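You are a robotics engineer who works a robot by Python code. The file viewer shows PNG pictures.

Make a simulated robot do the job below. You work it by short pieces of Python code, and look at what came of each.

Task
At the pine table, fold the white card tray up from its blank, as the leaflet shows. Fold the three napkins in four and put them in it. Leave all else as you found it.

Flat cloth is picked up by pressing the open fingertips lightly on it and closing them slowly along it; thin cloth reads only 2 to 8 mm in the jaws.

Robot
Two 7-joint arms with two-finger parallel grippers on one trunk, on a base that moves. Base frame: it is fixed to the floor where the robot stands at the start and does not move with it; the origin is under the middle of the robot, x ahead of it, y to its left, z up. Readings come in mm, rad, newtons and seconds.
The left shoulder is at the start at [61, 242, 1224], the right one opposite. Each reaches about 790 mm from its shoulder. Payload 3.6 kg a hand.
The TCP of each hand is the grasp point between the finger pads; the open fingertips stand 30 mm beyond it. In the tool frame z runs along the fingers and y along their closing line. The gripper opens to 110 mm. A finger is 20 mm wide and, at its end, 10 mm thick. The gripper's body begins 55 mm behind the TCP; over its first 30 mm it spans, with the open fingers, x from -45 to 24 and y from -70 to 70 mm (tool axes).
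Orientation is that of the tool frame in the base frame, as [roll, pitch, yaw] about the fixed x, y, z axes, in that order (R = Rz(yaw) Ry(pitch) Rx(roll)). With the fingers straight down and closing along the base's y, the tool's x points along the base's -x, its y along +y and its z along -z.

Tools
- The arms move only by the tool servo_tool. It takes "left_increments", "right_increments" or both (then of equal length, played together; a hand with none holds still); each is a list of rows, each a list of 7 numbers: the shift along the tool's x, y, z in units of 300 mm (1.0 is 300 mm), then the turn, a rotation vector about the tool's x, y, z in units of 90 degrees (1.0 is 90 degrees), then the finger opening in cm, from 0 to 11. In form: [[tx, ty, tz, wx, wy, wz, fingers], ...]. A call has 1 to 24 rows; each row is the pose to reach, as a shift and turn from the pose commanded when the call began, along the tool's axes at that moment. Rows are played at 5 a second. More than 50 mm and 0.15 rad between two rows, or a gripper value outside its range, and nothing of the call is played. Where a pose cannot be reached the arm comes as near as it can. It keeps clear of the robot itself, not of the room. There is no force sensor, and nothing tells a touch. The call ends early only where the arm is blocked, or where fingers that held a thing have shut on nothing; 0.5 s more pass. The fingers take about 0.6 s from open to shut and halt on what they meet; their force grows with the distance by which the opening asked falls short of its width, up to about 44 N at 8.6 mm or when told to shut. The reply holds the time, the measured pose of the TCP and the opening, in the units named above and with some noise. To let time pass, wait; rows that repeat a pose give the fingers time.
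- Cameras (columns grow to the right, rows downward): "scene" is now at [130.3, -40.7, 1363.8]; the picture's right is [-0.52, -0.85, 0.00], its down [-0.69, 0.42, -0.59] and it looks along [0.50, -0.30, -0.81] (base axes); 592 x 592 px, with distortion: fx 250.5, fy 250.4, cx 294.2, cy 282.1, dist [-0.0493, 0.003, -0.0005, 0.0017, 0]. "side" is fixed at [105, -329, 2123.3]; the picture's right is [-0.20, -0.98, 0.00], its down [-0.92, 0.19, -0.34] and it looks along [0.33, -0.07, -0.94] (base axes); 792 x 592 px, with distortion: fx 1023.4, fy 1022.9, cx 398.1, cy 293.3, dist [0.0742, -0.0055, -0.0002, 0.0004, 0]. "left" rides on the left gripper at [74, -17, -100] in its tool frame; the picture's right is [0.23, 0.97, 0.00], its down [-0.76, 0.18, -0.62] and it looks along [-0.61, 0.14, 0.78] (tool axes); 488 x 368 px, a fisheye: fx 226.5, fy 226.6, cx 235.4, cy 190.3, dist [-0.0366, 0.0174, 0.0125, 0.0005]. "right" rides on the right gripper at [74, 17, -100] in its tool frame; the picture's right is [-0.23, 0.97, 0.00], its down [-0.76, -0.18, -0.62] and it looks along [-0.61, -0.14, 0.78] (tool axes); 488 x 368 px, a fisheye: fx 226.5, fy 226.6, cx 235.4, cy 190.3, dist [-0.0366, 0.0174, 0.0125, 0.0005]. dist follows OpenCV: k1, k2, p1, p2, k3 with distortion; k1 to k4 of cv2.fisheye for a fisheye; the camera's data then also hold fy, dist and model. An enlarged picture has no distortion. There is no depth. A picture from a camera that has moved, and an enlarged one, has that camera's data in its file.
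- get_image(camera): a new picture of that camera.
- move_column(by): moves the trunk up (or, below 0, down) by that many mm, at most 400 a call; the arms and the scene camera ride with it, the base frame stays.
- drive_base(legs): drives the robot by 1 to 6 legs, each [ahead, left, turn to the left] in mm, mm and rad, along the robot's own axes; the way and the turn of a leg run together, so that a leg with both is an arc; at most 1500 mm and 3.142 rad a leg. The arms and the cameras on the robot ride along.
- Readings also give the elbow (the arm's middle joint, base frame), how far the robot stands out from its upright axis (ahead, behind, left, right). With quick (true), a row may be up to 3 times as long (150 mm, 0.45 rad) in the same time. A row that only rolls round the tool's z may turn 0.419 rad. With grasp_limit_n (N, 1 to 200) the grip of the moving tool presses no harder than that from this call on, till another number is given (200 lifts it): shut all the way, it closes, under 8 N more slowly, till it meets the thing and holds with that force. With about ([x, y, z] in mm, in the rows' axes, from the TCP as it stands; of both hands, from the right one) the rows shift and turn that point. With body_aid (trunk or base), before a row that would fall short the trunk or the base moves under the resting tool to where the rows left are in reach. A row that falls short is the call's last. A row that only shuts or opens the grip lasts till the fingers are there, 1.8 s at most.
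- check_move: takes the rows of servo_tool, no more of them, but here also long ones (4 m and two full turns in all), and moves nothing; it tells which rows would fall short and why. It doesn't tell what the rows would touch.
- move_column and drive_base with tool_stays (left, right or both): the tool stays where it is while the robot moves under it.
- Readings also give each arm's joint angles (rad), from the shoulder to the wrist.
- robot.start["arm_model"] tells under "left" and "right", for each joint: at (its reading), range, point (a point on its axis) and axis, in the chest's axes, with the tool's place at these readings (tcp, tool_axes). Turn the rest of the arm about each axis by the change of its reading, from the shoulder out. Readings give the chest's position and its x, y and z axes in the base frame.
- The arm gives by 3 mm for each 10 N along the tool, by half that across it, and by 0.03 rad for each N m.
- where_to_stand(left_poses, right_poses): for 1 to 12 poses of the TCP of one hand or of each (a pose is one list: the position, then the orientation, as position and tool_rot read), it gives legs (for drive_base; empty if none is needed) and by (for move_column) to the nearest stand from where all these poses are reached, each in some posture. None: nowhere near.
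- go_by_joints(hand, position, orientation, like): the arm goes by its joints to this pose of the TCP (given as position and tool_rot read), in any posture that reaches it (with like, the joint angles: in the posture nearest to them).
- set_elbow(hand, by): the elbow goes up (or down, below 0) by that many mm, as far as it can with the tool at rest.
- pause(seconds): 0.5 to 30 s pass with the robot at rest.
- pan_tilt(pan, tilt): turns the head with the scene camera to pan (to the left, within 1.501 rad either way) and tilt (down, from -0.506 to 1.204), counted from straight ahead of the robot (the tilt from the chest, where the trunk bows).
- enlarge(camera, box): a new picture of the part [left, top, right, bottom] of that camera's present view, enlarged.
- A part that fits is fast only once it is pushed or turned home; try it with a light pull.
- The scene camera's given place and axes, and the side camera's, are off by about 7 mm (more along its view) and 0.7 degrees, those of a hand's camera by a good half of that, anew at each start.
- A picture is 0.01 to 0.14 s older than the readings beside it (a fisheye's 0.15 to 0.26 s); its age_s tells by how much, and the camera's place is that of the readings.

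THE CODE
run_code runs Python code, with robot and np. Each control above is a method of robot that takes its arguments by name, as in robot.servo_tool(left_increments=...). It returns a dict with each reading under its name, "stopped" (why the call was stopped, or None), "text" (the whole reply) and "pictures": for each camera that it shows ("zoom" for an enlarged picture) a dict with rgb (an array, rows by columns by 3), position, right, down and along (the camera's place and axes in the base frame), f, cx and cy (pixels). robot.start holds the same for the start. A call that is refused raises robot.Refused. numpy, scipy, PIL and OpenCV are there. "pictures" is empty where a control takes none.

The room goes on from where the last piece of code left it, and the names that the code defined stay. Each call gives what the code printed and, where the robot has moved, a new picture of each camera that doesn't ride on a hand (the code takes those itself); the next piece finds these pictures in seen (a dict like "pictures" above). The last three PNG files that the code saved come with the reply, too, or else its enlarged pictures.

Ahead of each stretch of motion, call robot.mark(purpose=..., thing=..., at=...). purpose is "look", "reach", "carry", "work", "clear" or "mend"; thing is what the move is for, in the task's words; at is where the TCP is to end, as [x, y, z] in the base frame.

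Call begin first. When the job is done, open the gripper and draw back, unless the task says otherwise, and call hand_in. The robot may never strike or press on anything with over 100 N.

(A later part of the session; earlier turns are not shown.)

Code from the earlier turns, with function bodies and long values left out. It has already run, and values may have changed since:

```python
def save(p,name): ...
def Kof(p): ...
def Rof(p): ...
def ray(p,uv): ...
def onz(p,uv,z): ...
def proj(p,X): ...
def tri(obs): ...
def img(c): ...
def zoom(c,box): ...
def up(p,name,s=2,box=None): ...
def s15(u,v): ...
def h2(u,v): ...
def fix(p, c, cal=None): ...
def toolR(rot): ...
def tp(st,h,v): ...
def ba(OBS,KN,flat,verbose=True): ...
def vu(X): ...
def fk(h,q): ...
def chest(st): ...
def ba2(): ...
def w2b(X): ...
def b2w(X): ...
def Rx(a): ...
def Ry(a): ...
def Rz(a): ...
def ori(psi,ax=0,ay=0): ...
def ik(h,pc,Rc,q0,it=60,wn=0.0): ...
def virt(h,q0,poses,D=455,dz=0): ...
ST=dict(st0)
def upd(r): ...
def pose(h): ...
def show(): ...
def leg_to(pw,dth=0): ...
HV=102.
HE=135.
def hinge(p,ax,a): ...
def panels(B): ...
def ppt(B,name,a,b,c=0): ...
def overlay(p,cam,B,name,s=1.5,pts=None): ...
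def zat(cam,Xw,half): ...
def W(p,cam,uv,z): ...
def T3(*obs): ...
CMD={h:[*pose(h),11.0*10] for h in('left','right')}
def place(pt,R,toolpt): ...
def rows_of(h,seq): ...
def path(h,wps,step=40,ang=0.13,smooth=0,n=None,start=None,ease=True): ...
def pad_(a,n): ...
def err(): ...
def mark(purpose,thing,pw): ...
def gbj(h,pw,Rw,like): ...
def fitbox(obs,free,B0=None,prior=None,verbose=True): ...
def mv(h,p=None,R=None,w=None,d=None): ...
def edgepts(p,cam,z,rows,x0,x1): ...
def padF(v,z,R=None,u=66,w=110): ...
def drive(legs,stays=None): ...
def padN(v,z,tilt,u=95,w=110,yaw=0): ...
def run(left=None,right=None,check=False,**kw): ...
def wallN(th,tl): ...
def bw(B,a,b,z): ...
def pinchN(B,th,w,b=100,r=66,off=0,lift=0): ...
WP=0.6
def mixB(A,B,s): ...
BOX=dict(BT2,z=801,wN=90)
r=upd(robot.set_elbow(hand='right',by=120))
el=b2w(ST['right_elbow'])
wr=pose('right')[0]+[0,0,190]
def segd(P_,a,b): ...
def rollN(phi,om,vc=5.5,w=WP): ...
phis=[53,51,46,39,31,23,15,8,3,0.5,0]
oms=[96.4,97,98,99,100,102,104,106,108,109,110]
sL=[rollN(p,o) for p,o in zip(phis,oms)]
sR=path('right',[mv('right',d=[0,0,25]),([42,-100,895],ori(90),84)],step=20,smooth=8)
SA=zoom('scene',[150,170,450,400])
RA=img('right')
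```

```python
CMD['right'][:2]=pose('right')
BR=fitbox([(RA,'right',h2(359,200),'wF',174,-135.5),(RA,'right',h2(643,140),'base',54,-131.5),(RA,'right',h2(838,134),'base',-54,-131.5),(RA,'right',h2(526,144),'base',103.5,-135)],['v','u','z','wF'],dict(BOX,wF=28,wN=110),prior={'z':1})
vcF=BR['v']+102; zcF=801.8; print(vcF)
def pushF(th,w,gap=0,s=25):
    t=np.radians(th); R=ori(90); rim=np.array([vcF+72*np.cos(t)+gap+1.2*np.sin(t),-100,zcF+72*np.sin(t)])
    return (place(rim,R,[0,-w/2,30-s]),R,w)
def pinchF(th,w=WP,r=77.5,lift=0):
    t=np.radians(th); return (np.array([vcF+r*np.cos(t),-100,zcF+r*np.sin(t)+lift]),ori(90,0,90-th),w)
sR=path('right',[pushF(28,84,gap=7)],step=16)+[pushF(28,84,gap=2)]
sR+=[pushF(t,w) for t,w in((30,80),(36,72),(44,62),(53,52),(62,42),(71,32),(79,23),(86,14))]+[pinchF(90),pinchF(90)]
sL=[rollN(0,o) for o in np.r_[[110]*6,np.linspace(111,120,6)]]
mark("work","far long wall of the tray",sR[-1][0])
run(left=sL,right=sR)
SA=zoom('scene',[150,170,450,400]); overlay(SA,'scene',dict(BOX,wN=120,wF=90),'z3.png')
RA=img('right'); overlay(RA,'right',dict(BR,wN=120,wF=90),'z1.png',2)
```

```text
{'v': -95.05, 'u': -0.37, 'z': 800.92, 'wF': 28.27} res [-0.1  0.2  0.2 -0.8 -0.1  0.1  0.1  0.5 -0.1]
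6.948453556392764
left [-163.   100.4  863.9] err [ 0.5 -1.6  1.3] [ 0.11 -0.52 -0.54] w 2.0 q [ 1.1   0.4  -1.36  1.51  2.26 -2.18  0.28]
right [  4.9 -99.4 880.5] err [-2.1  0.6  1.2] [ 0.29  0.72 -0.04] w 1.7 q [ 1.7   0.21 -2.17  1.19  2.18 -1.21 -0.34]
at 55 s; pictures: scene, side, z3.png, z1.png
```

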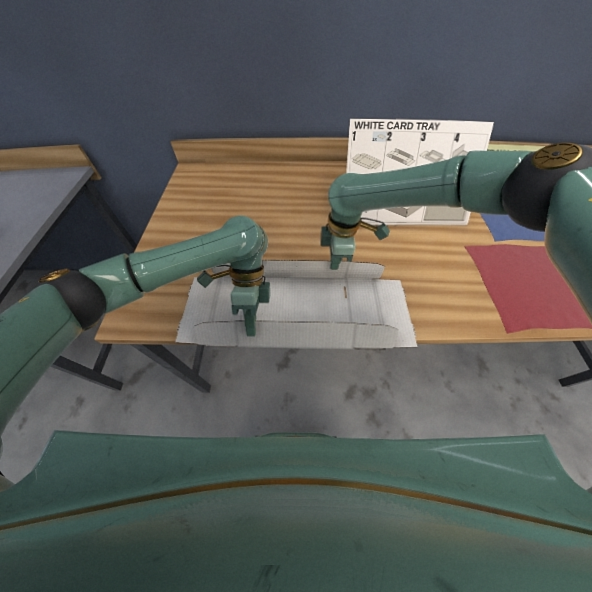

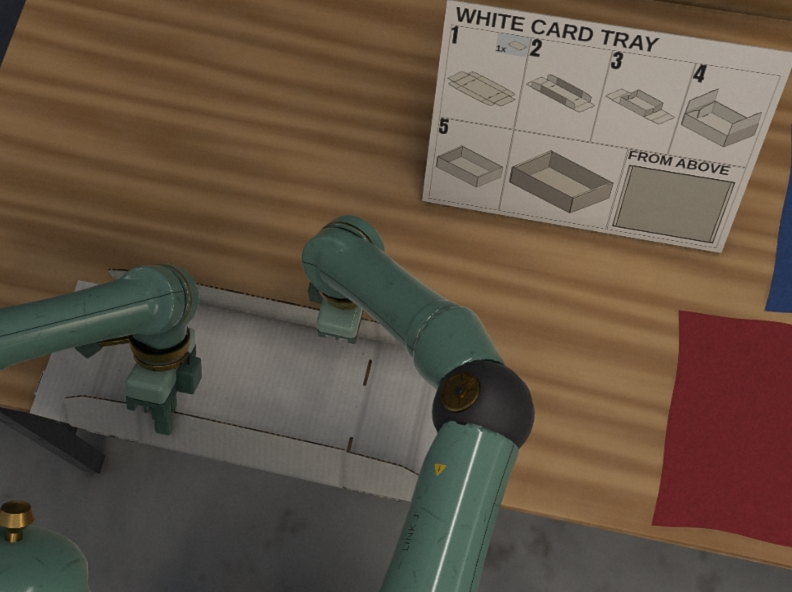

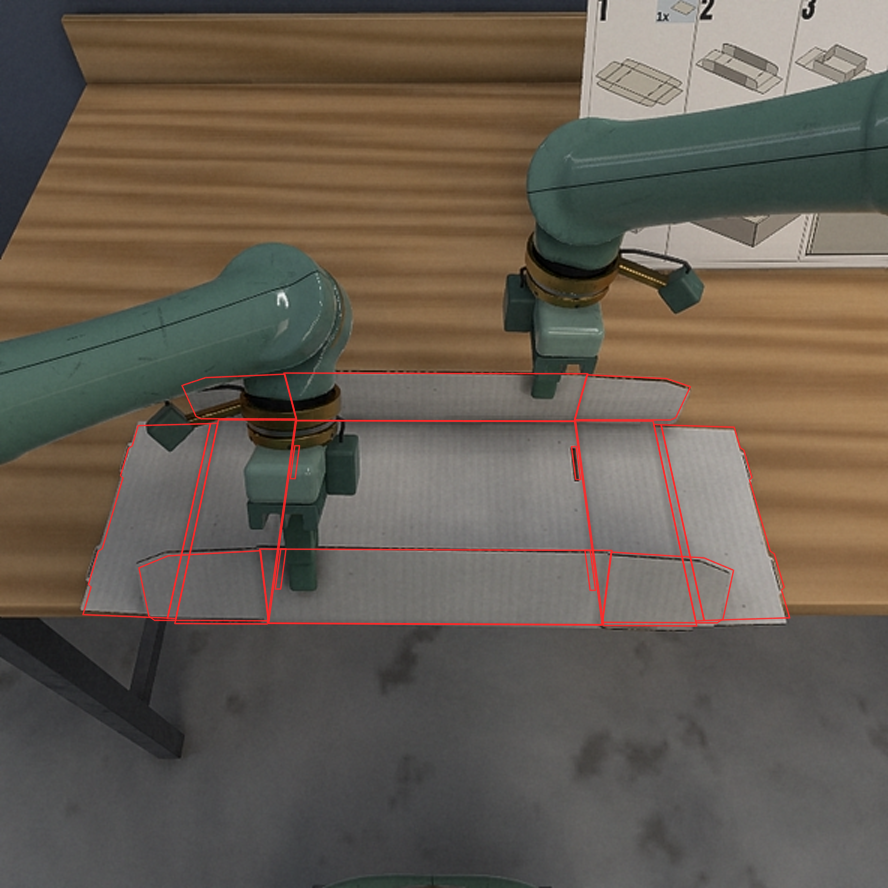

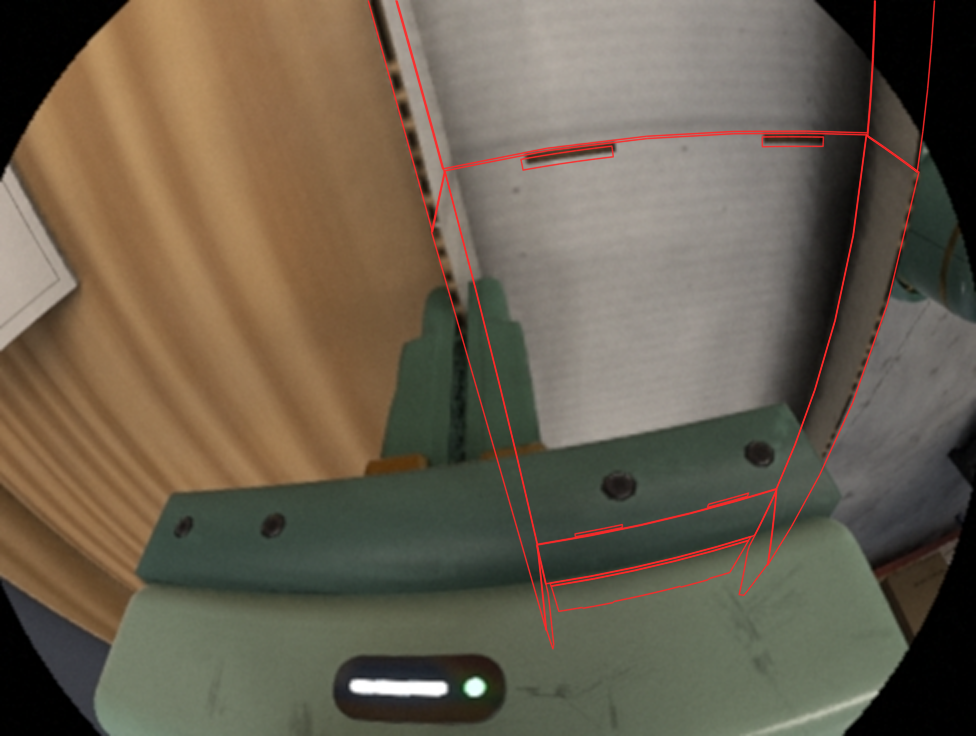

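```python
sL=[rollN(0,o,w=w) for o,w in((116,WP),(109,WP),(101,14),(94,40),(90,66),(90,80))]
sL=[(p+[0,0,dz],R,w) for (p,R,w),dz in zip(sL,(0,0,0,1,2,3))]
mark("clear","near long wall of the tray",sL[-1][0])
run(left=sL)
SA=zoom('scene',[150,170,450,400]); overlay(SA,'scene',dict(BOX,wN=90,wF=90),'z3.png')
LA=img('left'); overlay(LA,'left',dict(BOX,z=803.5,wN=90,wF=90),'z1.png',2)
```

```text
left [-198.   101.8  875.3] err [ 0.  -0.2  0.5] [-0.   -0.32 -0.25] w 80.5 q [ 0.99  0.56 -1.37  2.09  1.67 -2.07  0.56]
right [   6.  -100.7  880.5] err [-0.9 -0.7  1.2] [ 0.29  0.38 -0.27] w 1.7 q [ 1.7   0.21 -2.17  1.19  2.18 -1.21 -0.33]
at 56 s; pictures: scene, side, z3.png, z1.png
```

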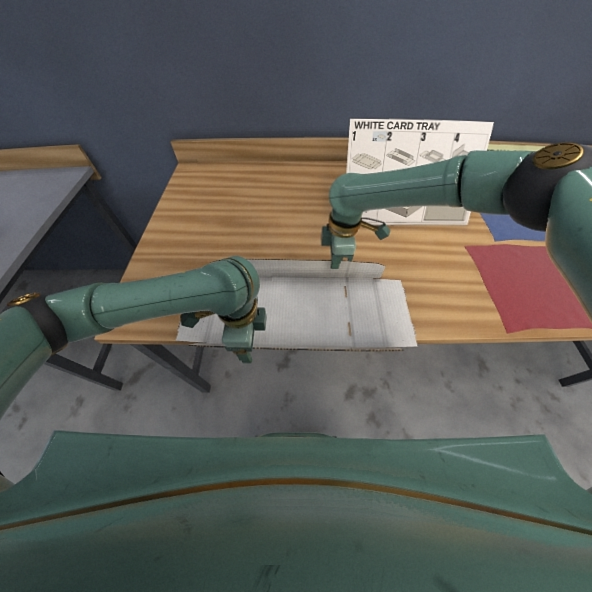

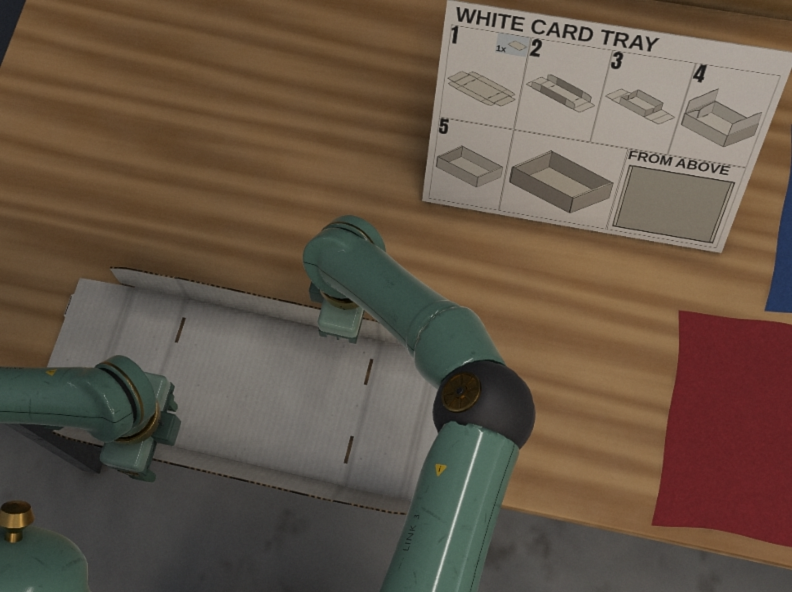

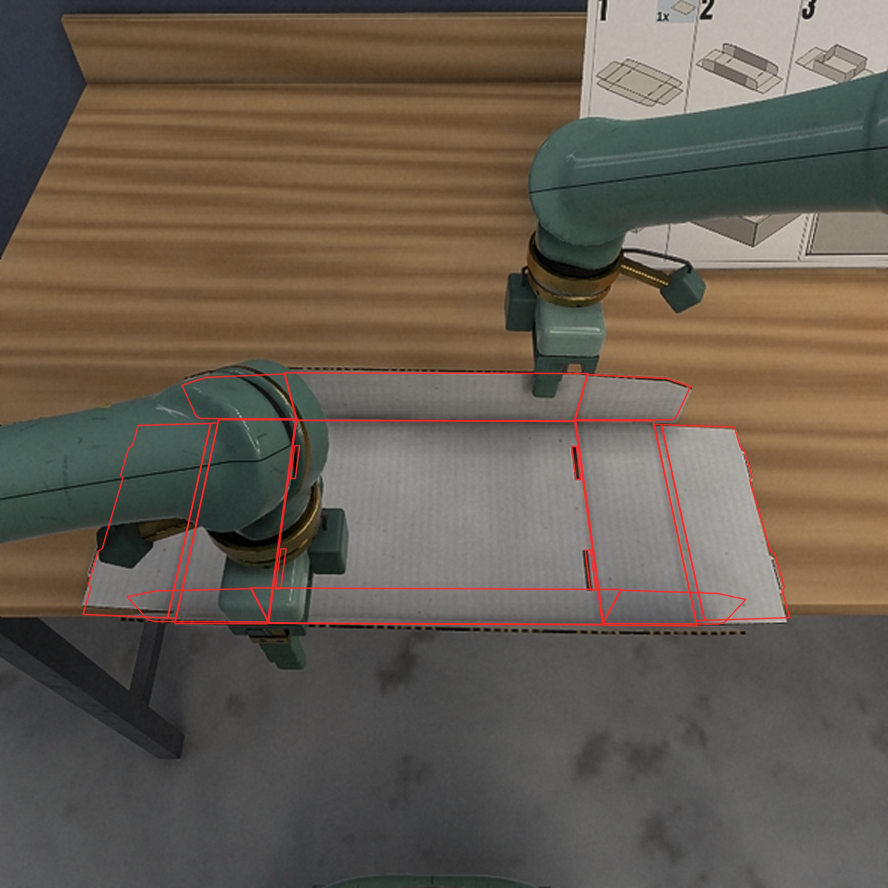

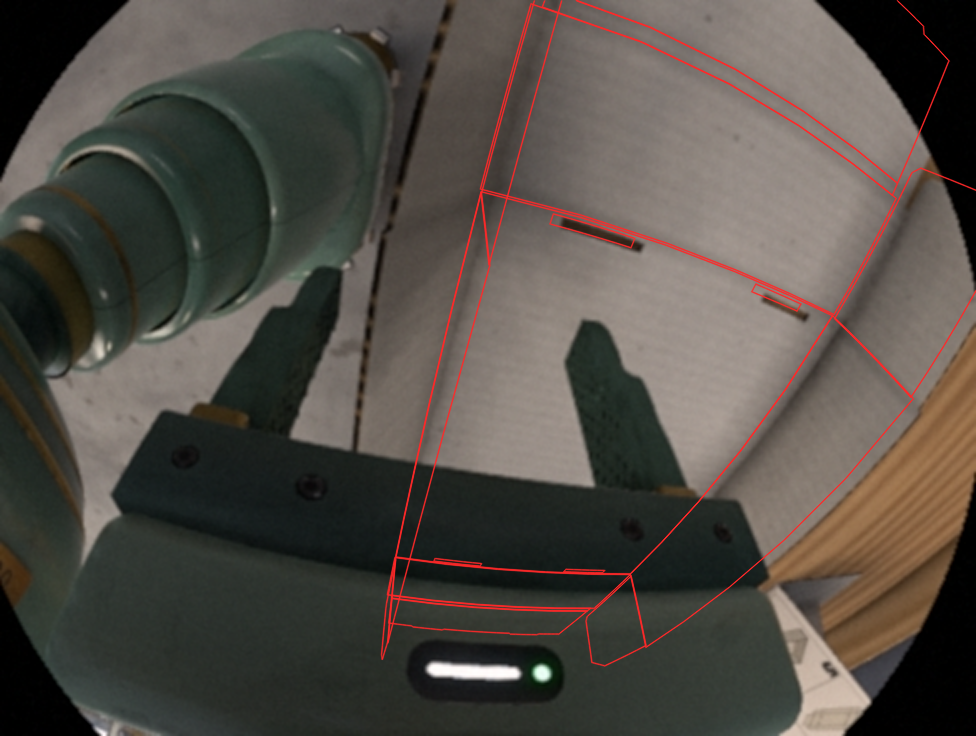

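```python
BL=fitbox([(LA,'left',h2(393,218),'wN',-174,135.5),(LA,'left',h2(602,235),'base',-54,131.5),(LA,'left',h2(785,307),'base',54,131.5)],['v','u','z','wN','yaw'],dict(BOX,z=803.5,wN=65,wF=90),prior={'z':1,'yaw':0.5})
BOX=fitbox([(SA,'scene',s15(744,631),'eRN',-156,-232),(SA,'scene',s15(122,618),'eLN',-156,232),(SA,'scene',s15(587,570),'base',-54,-131.5),(SA,'scene',s15(577,464),'base',54,-131.5),(SA,'scene',s15(787,623),'iR',-95.4,-288.8),(SA,'scene',s15(737,431),'iR',95.4,-288.8),(SA,'scene',s15(84,607),'iL',-95.4,288.8)],['v','u','yaw','wN'],dict(BOX,wN=65,wF=90))
```

```text
{'v': -94.16, 'u': -0.17, 'z': 803.57, 'wN': 64.52, 'yaw': -1.64} res [-0.7  1.8  2.4 -1.7 -1.4 -1.8  0.1 -3.3]
{'v': -94.88, 'u': 0.58, 'yaw': -1.09, 'wN': 68.01} res [ 2.1  0.3 -1.4 -0.7  0.7  0.5 -0.5 -0.4  0.6 -0.4 -0.5 -0.5 -1.4 -0.5]
at 56 s; pictures: none, as the robot has not moved
```

```python
vcN=-194.0; zcN=803.0
def pushN(th,w,gap=0,s=15):
    t=np.radians(th); R=ori(-90); d=np.array([-np.cos(t),0,np.sin(t)]); n=np.array([-np.sin(t),0,-np.cos(t)]); c=np.array([vcN,102,zcN])
    tip=c+72*d+[0,0,-s] if th<90 else c+(72-s)*d
    return (place(tip+n*(1.2+gap),R,[0,-w/2,30]),R,w)
sL=[pushN(66,76,gap=4)]+[pushN(t,w) for t,w in((72,72),(84,66),(98,60),(112,56),(126,52),(140,50))]
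mark("work","near long wall of the tray",pushN(170,50)[0])
run(left=sL)
for ths in((148,156),(164,171)):
    if np.linalg.norm(pose('left')[0]-CMD['left'][0])>3.5: print('resists'); break
    run(left=[pushN(t,50) for t in ths])
SA=zoom('scene',[150,170,450,400]); overlay(SA,'scene',dict(BOX,wN=171,wF=90),'z3.png')
LA=img('left'); overlay(LA,'left',dict(BL,wN=171,wF=90),'z1.png',2)
```

```text
left [-126.8  100.4  873.1] err [-0.7 -1.6  2.5] [-0.11  0.38 -0.6 ] w 49.5 q [ 1.04  0.48 -1.3   1.81  1.69 -2.02  0.31]
right [   6.8 -101.4  880.4] err [-0.2 -1.4  1.1] [ 0.29 -0.09 -0.56] w 1.7 q [ 1.7   0.21 -2.18  1.2   2.17 -1.2  -0.32]
left [-121.9  100.2  869. ] err [-4.5 -1.8 11.7] [-0.28  1.41 -0.77] w 50.8 q [ 1.02  0.47 -1.27  1.76  1.7  -2.03  0.27]
right [   5.8 -101.3  880.5] err [-1.1 -1.3  1.2] [ 0.28 -0.61 -0.56] w 1.7 q [ 1.7   0.21 -2.18  1.19  2.16 -1.19 -0.32]
resists
at 60 s; pictures: scene, side, z3.png, z1.png
```

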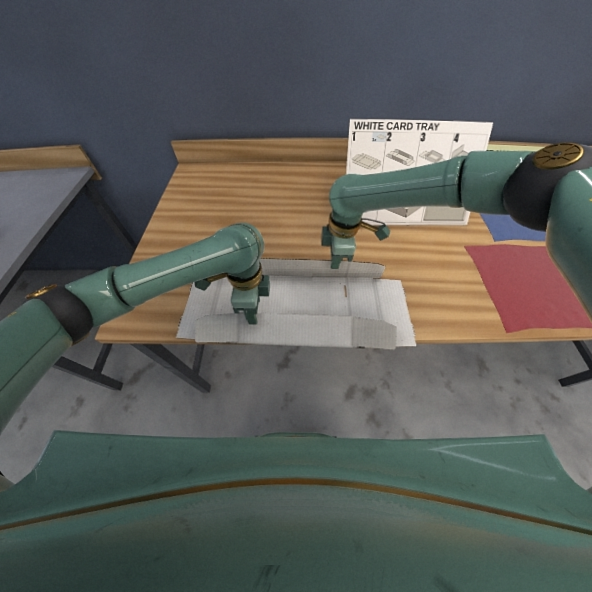

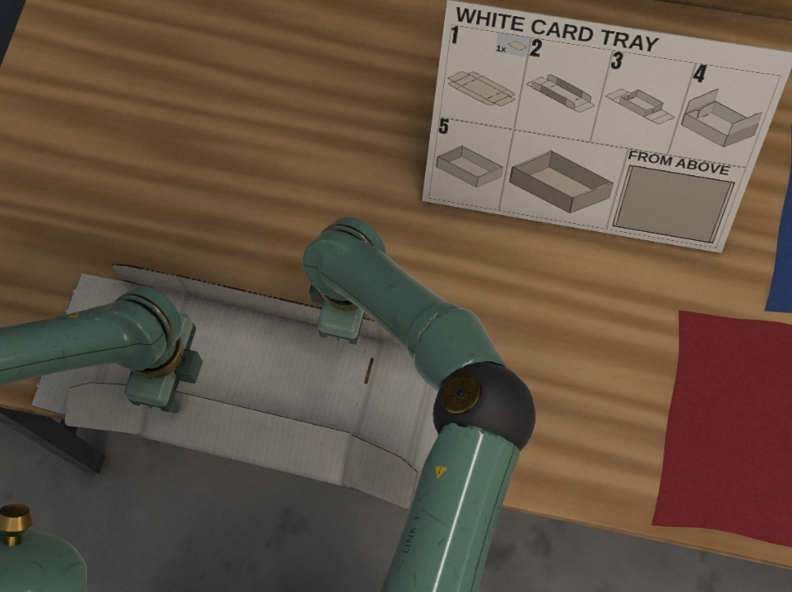

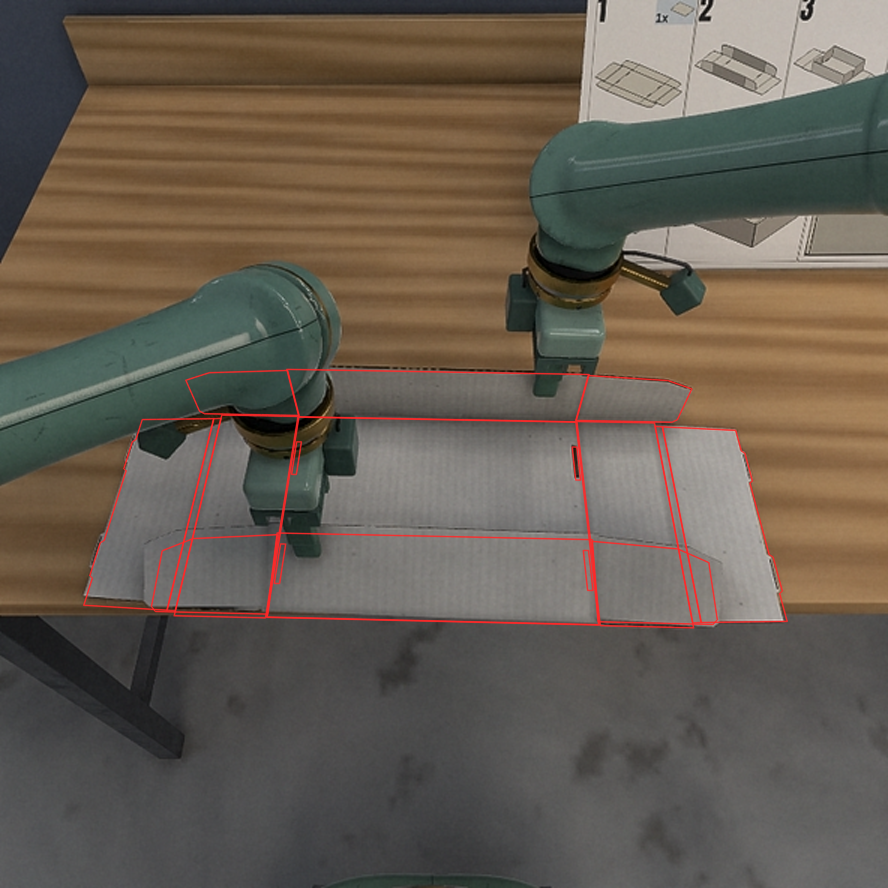

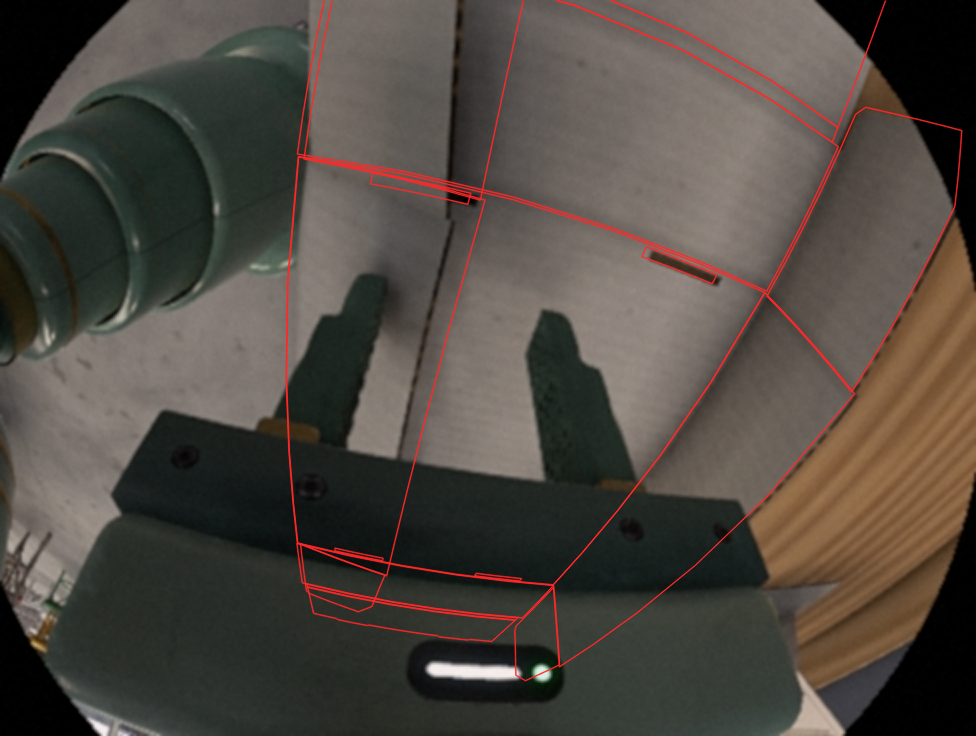

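```python
B=fitbox([(LA,'left',h2(452,221),'wN',-174,135.5),(LA,'left',h2(684,268),'base',54,131.5),(LA,'left',h2(305,157),'base',-102,135.5)],['v','u','wN'],dict(BL,wN=140,yaw=-2.3))
sL=[pushN(t,w,gap=g) for t,w,g in((143,50,0),(126,50,0),(108,52,0),(90,54,0),(76,58,3),(70,60,6))]
mark("clear","near long wall of the tray",sL[-1][0])
run(left=sL)
SA=zoom('scene',[150,170,450,400]); overlay(SA,'scene',None,'z3.png')
LA=img('left'); overlay(LA,'left',None,'z1.png',2)
```

```text
{'v': -93.01, 'u': -0.99, 'wN': 145.06} res [-0.1 -0.4  0.1  1.2 -0.1 -0.4]
left [-195.6  101.3  883.9] err [-0.2 -0.7  0.7] [ 0.29 -0.09 -0.08] w 61.1 q [ 1.03  0.56 -1.38  2.09  1.7  -2.08  0.58]
right [   6.1 -100.7  880.6] err [-0.8 -0.7  1.3] [ 0.29  0.21 -0.16] w 1.7 q [ 1.7   0.21 -2.17  1.19  2.17 -1.2  -0.33]
at 62 s; pictures: scene, side, z3.png, z1.png
```

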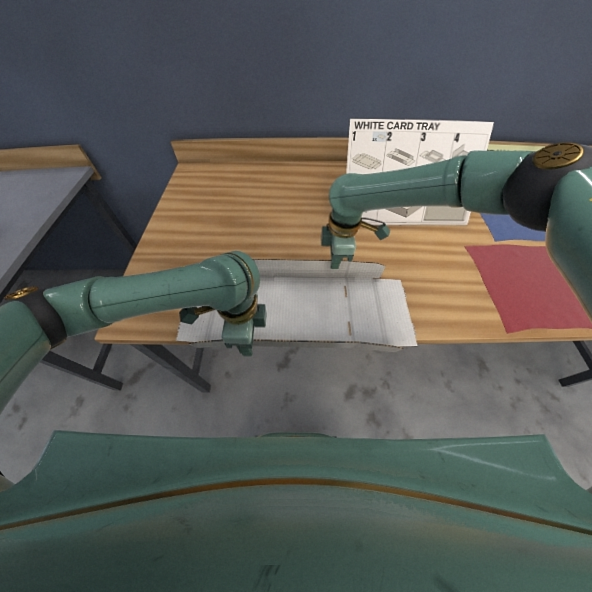

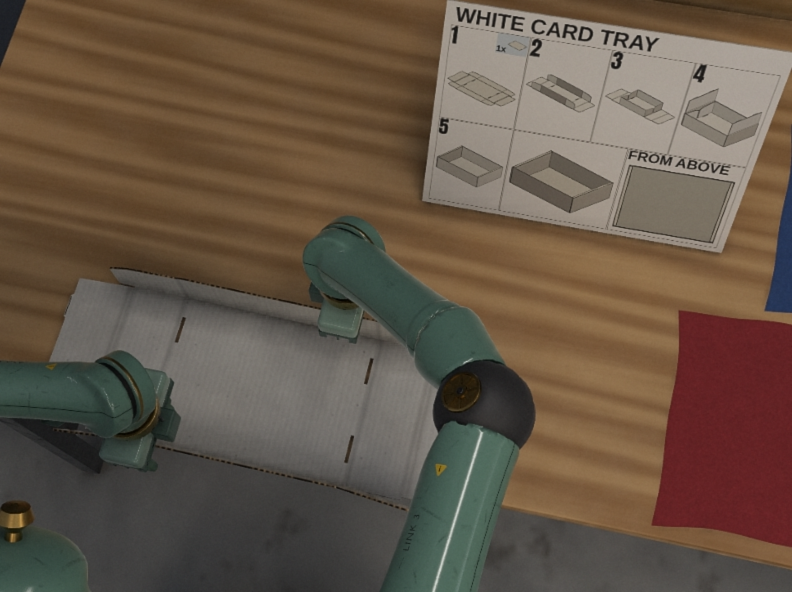

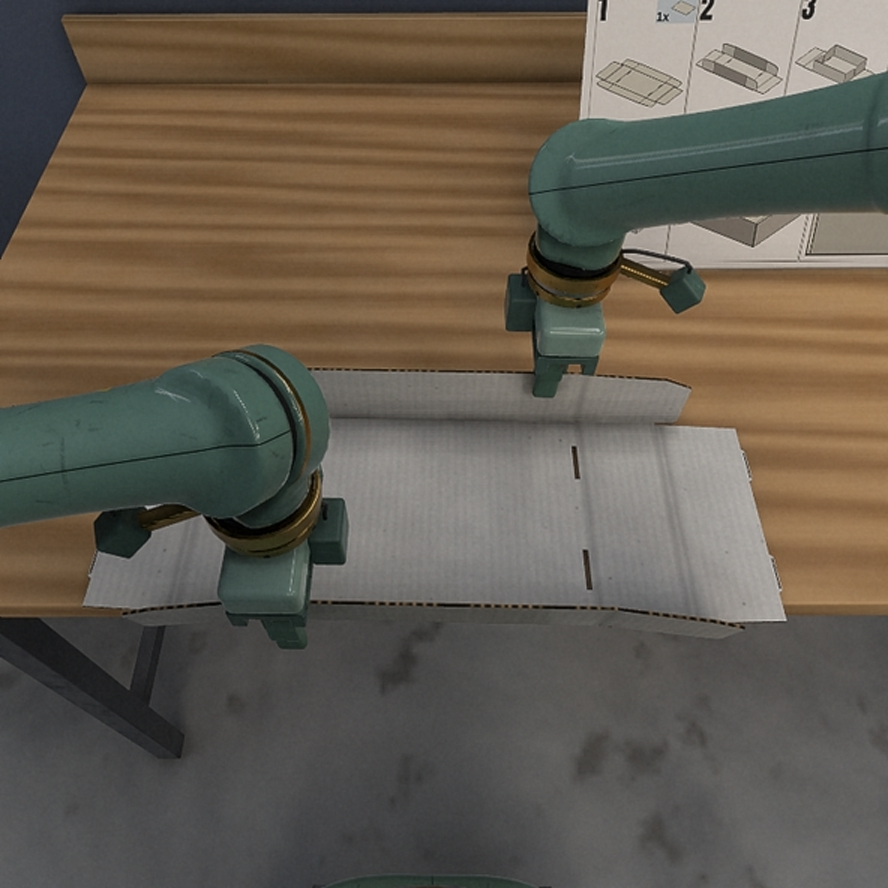

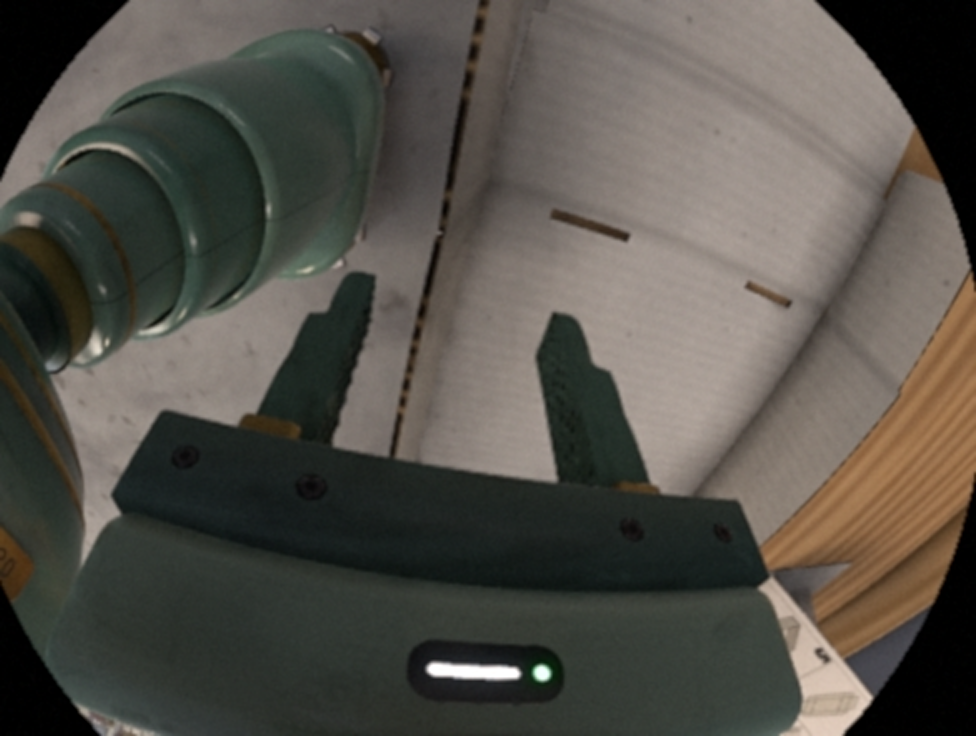

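```python
BL=fitbox([(LA,'left',h2(441,233),'wN',-174,135.5),(LA,'left',h2(590,226),'base',-54,131.5),(LA,'left',h2(769,294),'base',54,131.5)],['v','u','wN'],dict(BL,wN=80,yaw=-1.1))
BOX=fitbox([(SA,'scene',s15(745,628),'eRN',-156,-232),(SA,'scene',s15(618,608),'wN',-174,-135.5),(SA,'scene',s15(587,570),'base',-54,-131.5),(SA,'scene',s15(577,463),'base',54,-131.5),(SA,'scene',s15(787,622),'iR',-95.4,-288.8),(SA,'scene',s15(737,430),'iR',95.4,-288.8),(SA,'scene',s15(84,605),'iL',-95.4,288.8)],['v','u','yaw','wN','eRN'],dict(BOX,wN=80))
def earpose(B,lr,nf,ec,rho=58,h=18,psi=None,w=0,lean=None):
    su=1 if lr=='L' else -1; sv=1 if nf=='F' else -1; e=np.radians(ec)
    lean=90-B['w'+nf] if lean is None else lean
    a=sv*(HV+(h+20)*np.tan(np.radians(lean))-rho*np.sin(e)); b=su*(HE+rho*np.cos(e))
    return (bw(B,a,b,B['z']+h+30),ori((-90*su if psi is None else psi)+B['yaw']),w)
e0=earpose(BL,'L','N',-32); print(e0[0])
sL=path('left',[mv('left',d=[0,5,32],w=50),(e0[0]+[0,0,66],e0[1],0),e0],step=24,smooth=14)
sR=[pinchF(t,r=78) for t in(93,99,107,115,123,130,136,140,143,143,139,132,124,116,108,100,94,90)]
mark("work","far long wall of the tray",sR[-1][0])
run(left=[mv('left')]*0+sL,right=sR[:9])
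RA=img('right'); overlay(RA,'right',dict(BR,wN=80,wF=143,yaw=-1),'z1.png',2)
SA=zoom('scene',[150,170,450,400]); overlay(SA,'scene',dict(BOX,wF=143),'z3.png')
```

```text
{'v': -95.39, 'u': -0.98, 'wN': 79.06} res [-0.1  0.2  0.4 -0.7 -0.4  0.3]
{'v': -93.78, 'u': 0.67, 'yaw': -1.26, 'wN': 79.5, 'eRN': -5.14} res [ 0.5 -0.   0.7 -0.1  0.4  0.1 -0.5 -0.1  0.1  0.1 -0.5  0.2 -1.  -0.7]
[-231.914  185.86   851.574]
left [-231.6  185.8  852. ] err [ 0.3 -0.   0.4] [-0.11  0.21 -0.18] w 0.0 q [ 0.82  0.85 -1.3   2.24  1.52 -1.93  0.34]
right [-56.1 -99.9 850.9] err [-0.8  0.1  2.2] [ 0.11  0.71 -0.04] w 2.0 q [ 1.44  0.39 -2.19  1.88  0.6  -1.6   1.02]
at 65 s; pictures: scene, side, z1.png, z3.png
```

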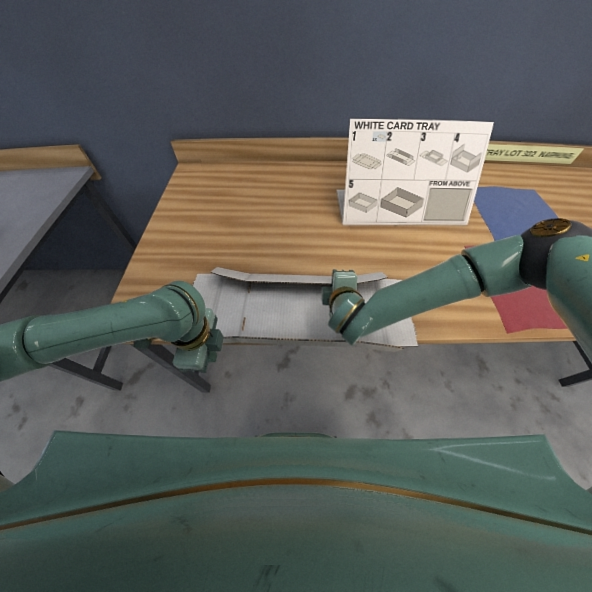

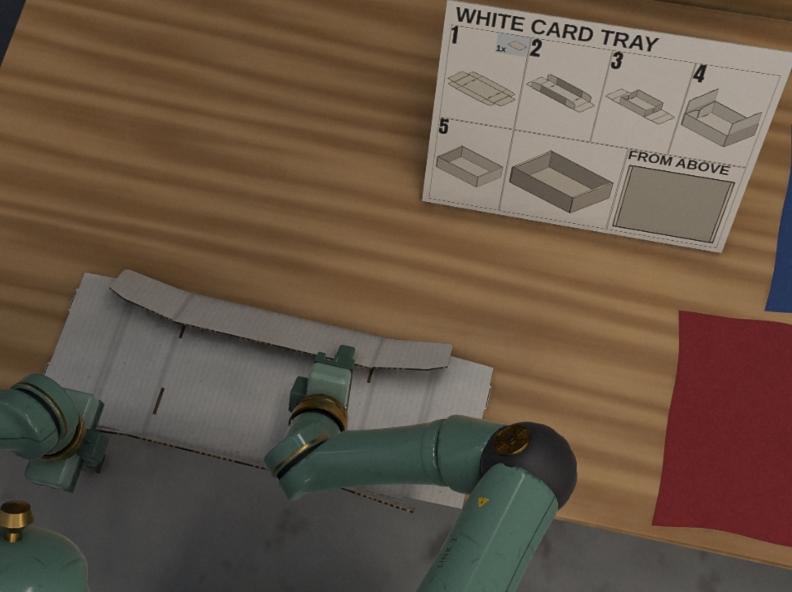

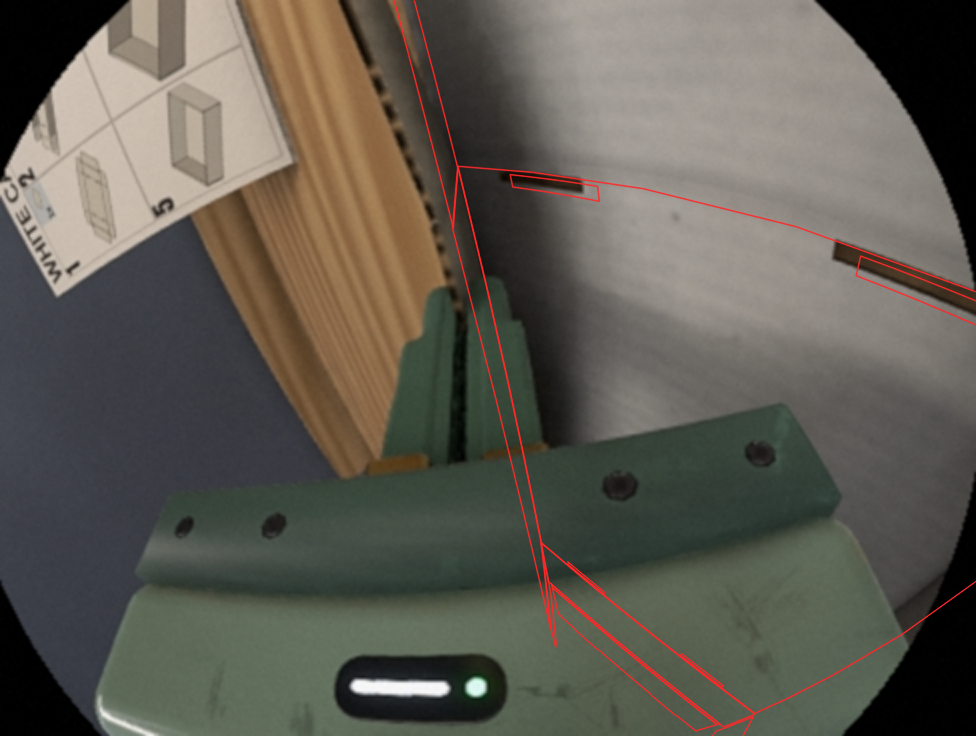

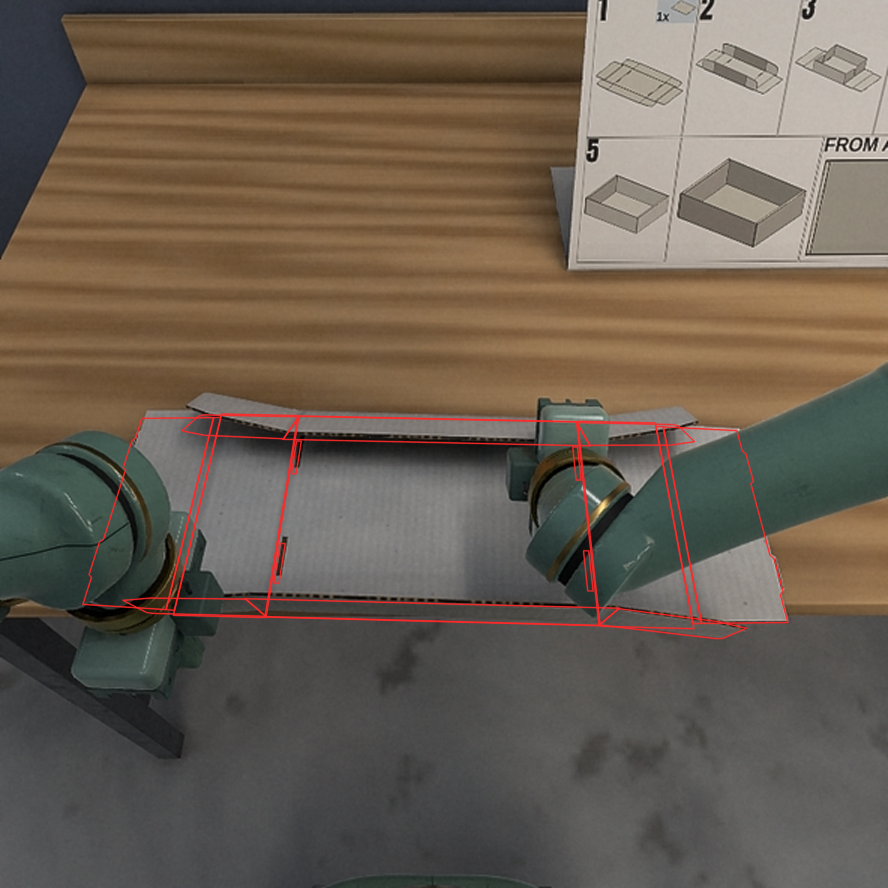

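```python
sR=[pinchF(t,r=78) for t in(140,133,125,117,109,101,94,88,85)]
mark("work","far long wall of the tray",sR[-1][0])
run(right=sR)
SA=zoom('scene',[150,170,450,400]); overlay(SA,'scene',dict(BOX,wF=85),'z3.png')
LA=img('left'); overlay(LA,'left',dict(BL,wF=85),'z1.png',2)
```

```text
left [-231.5  185.8  852.2] err [ 0.4 -0.1  0.6] [ 0.    0.15 -0.18] w 0.0 q [ 0.82  0.85 -1.3   2.24  1.52 -1.93  0.34]
right [  12.9 -100.3  881.1] err [-0.9 -0.3  1.6] [0.29 0.42 0.01] w 1.7 q [ 1.58  0.2  -1.97  1.03  2.2  -1.45 -0.36]
at 68 s; pictures: scene, side, z3.png, z1.png
```

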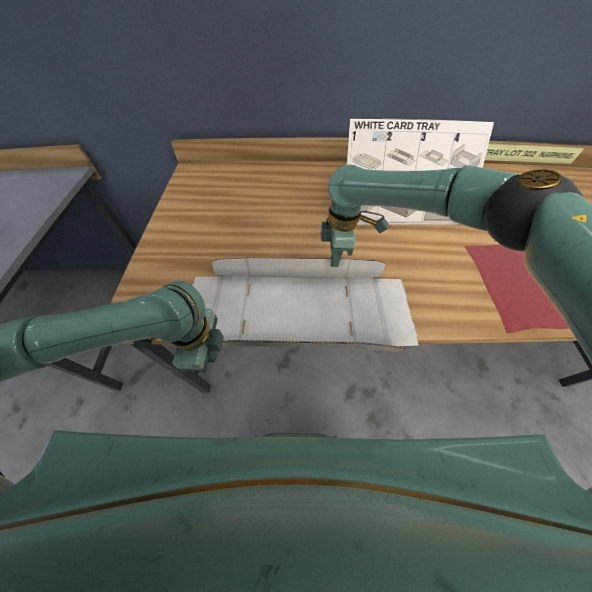

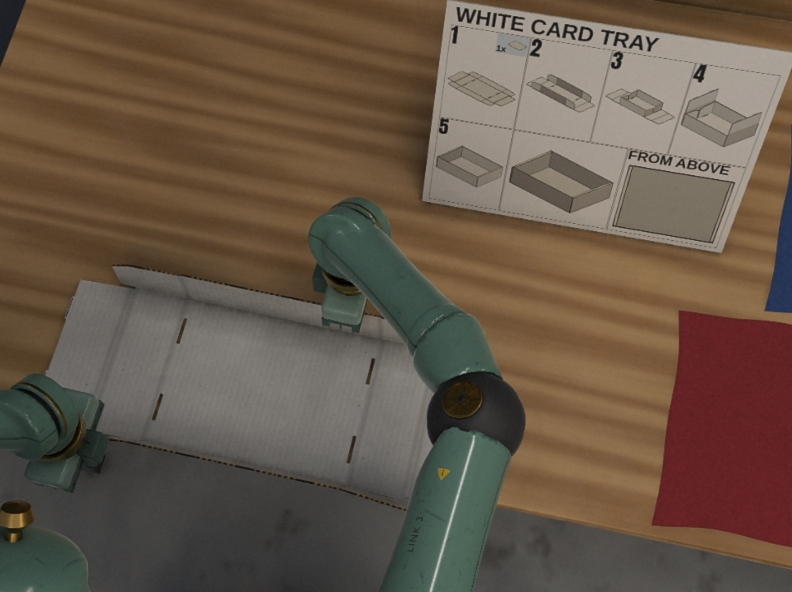

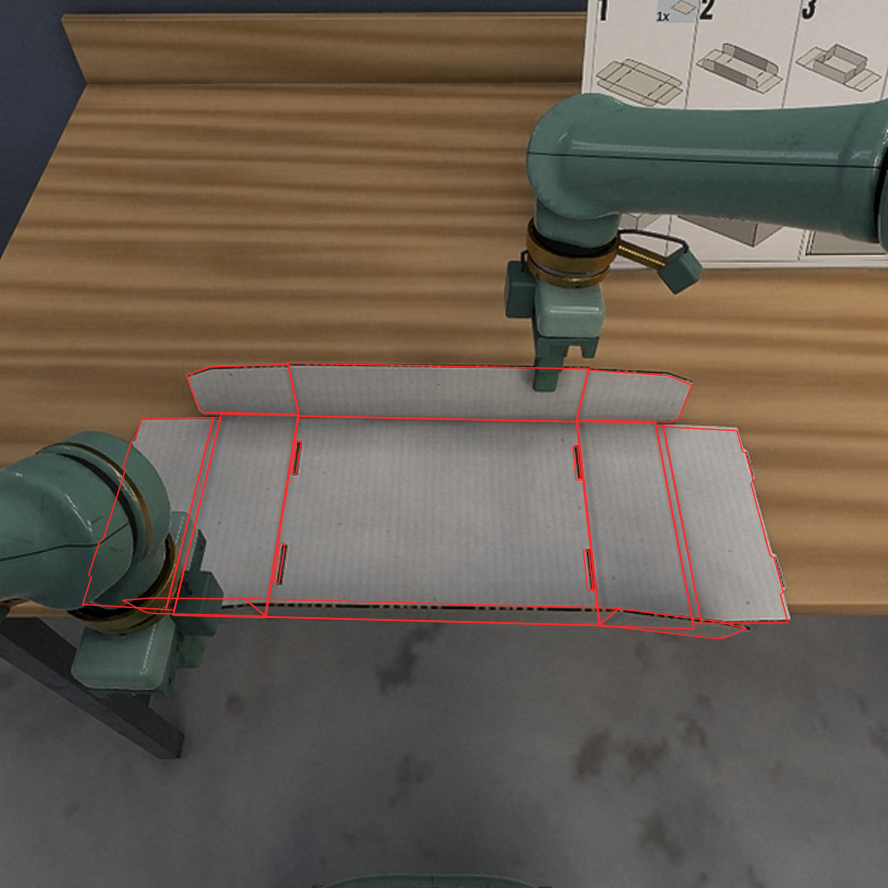

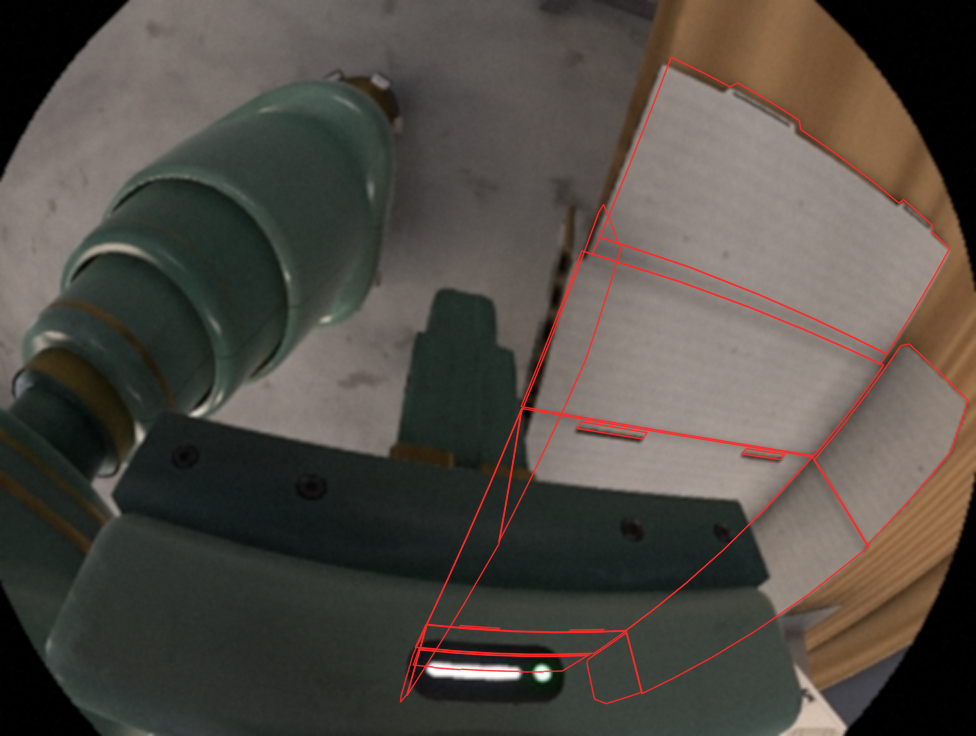

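```python
ecs=[-24,-10,8,28,48,68,86,102,114,122]
sL=[earpose(BL,'L','N',e) for e in ecs]
mark("work","near left ear of the tray",sL[-1][0])
run(left=sL)
SA=zoom('scene',[150,170,450,400]); overlay(SA,'scene',dict(BOX,wF=85,eLN=141),'z3.png')
LA=img('left'); overlay(LA,'left',dict(BL,wF=85,eLN=141),'z1.png',2)
```

```text
left [-153.4  103.5  852.1] err [ 0.2 -0.9  0.5] [-0.   -0.21 -0.24] w 0.0 q [ 0.98  0.52 -1.33  1.89  1.61 -1.98  0.33]
right [  13.1 -100.1  881.1] err [-0.6 -0.1  1.6] [0.29 0.25 0.24] w 1.7 q [ 1.58  0.2  -1.97  1.03  2.2  -1.45 -0.36]
at 70 s; pictures: scene, side, z3.png, z1.png
```

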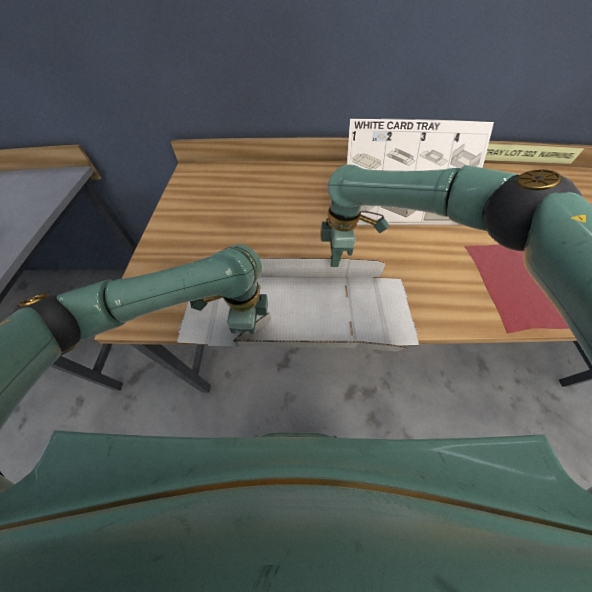

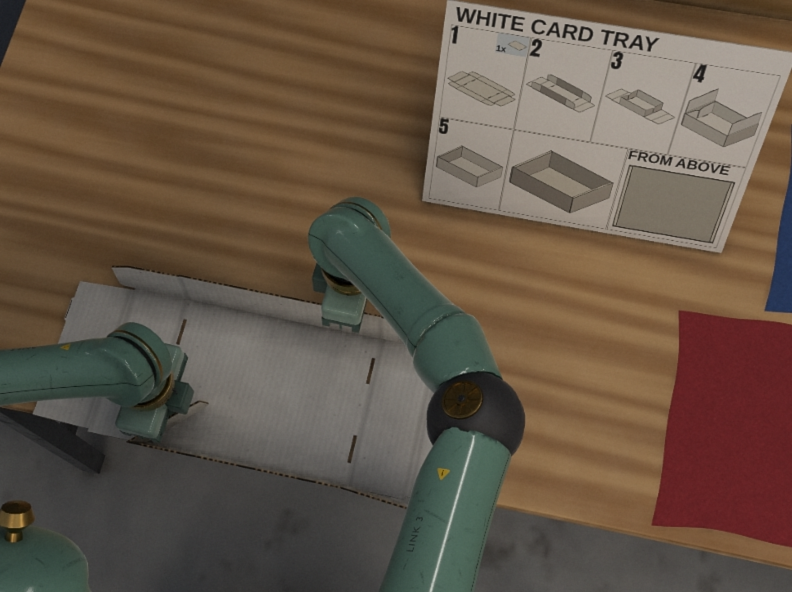

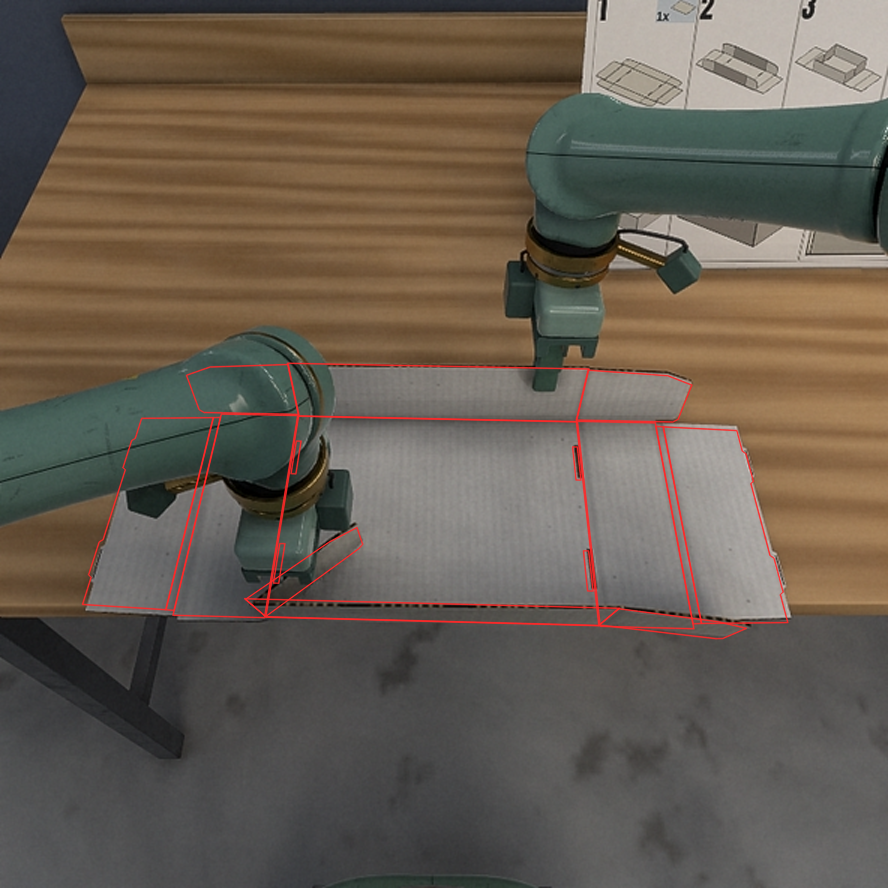

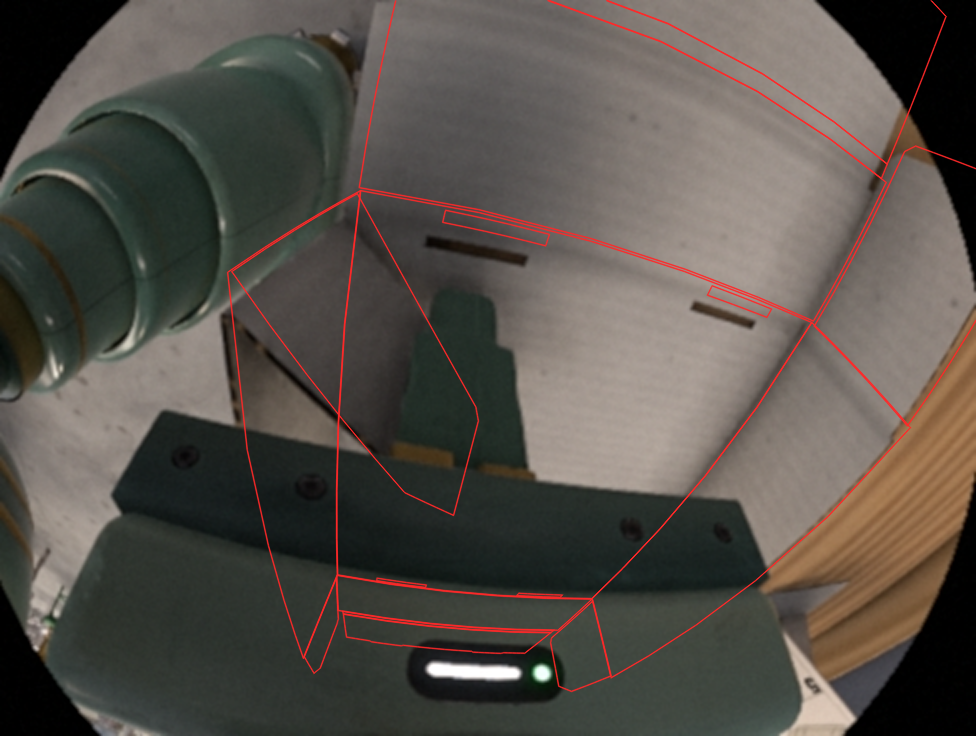

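```python
r=robot.get_image(camera='left'); print(r['text'][:200], r['pictures']['left']['age_s'], r['pictures']['left']['position'], LA['position'])
LA=r['pictures']['left']; overlay(LA,'left',dict(BL,wF=85,eLN=141),'z1.png',2)
LZ=zoom('left',[100,20,400,230]); overlay(LZ,'left',dict(BL,wF=85,eLN=141),'z2.png',2)
```

```text
taken 0.229 [498.4 -18.4 951.5] [498.4 -18.4 951.5]
at 70 s; pictures: z1.png, z2.png
```

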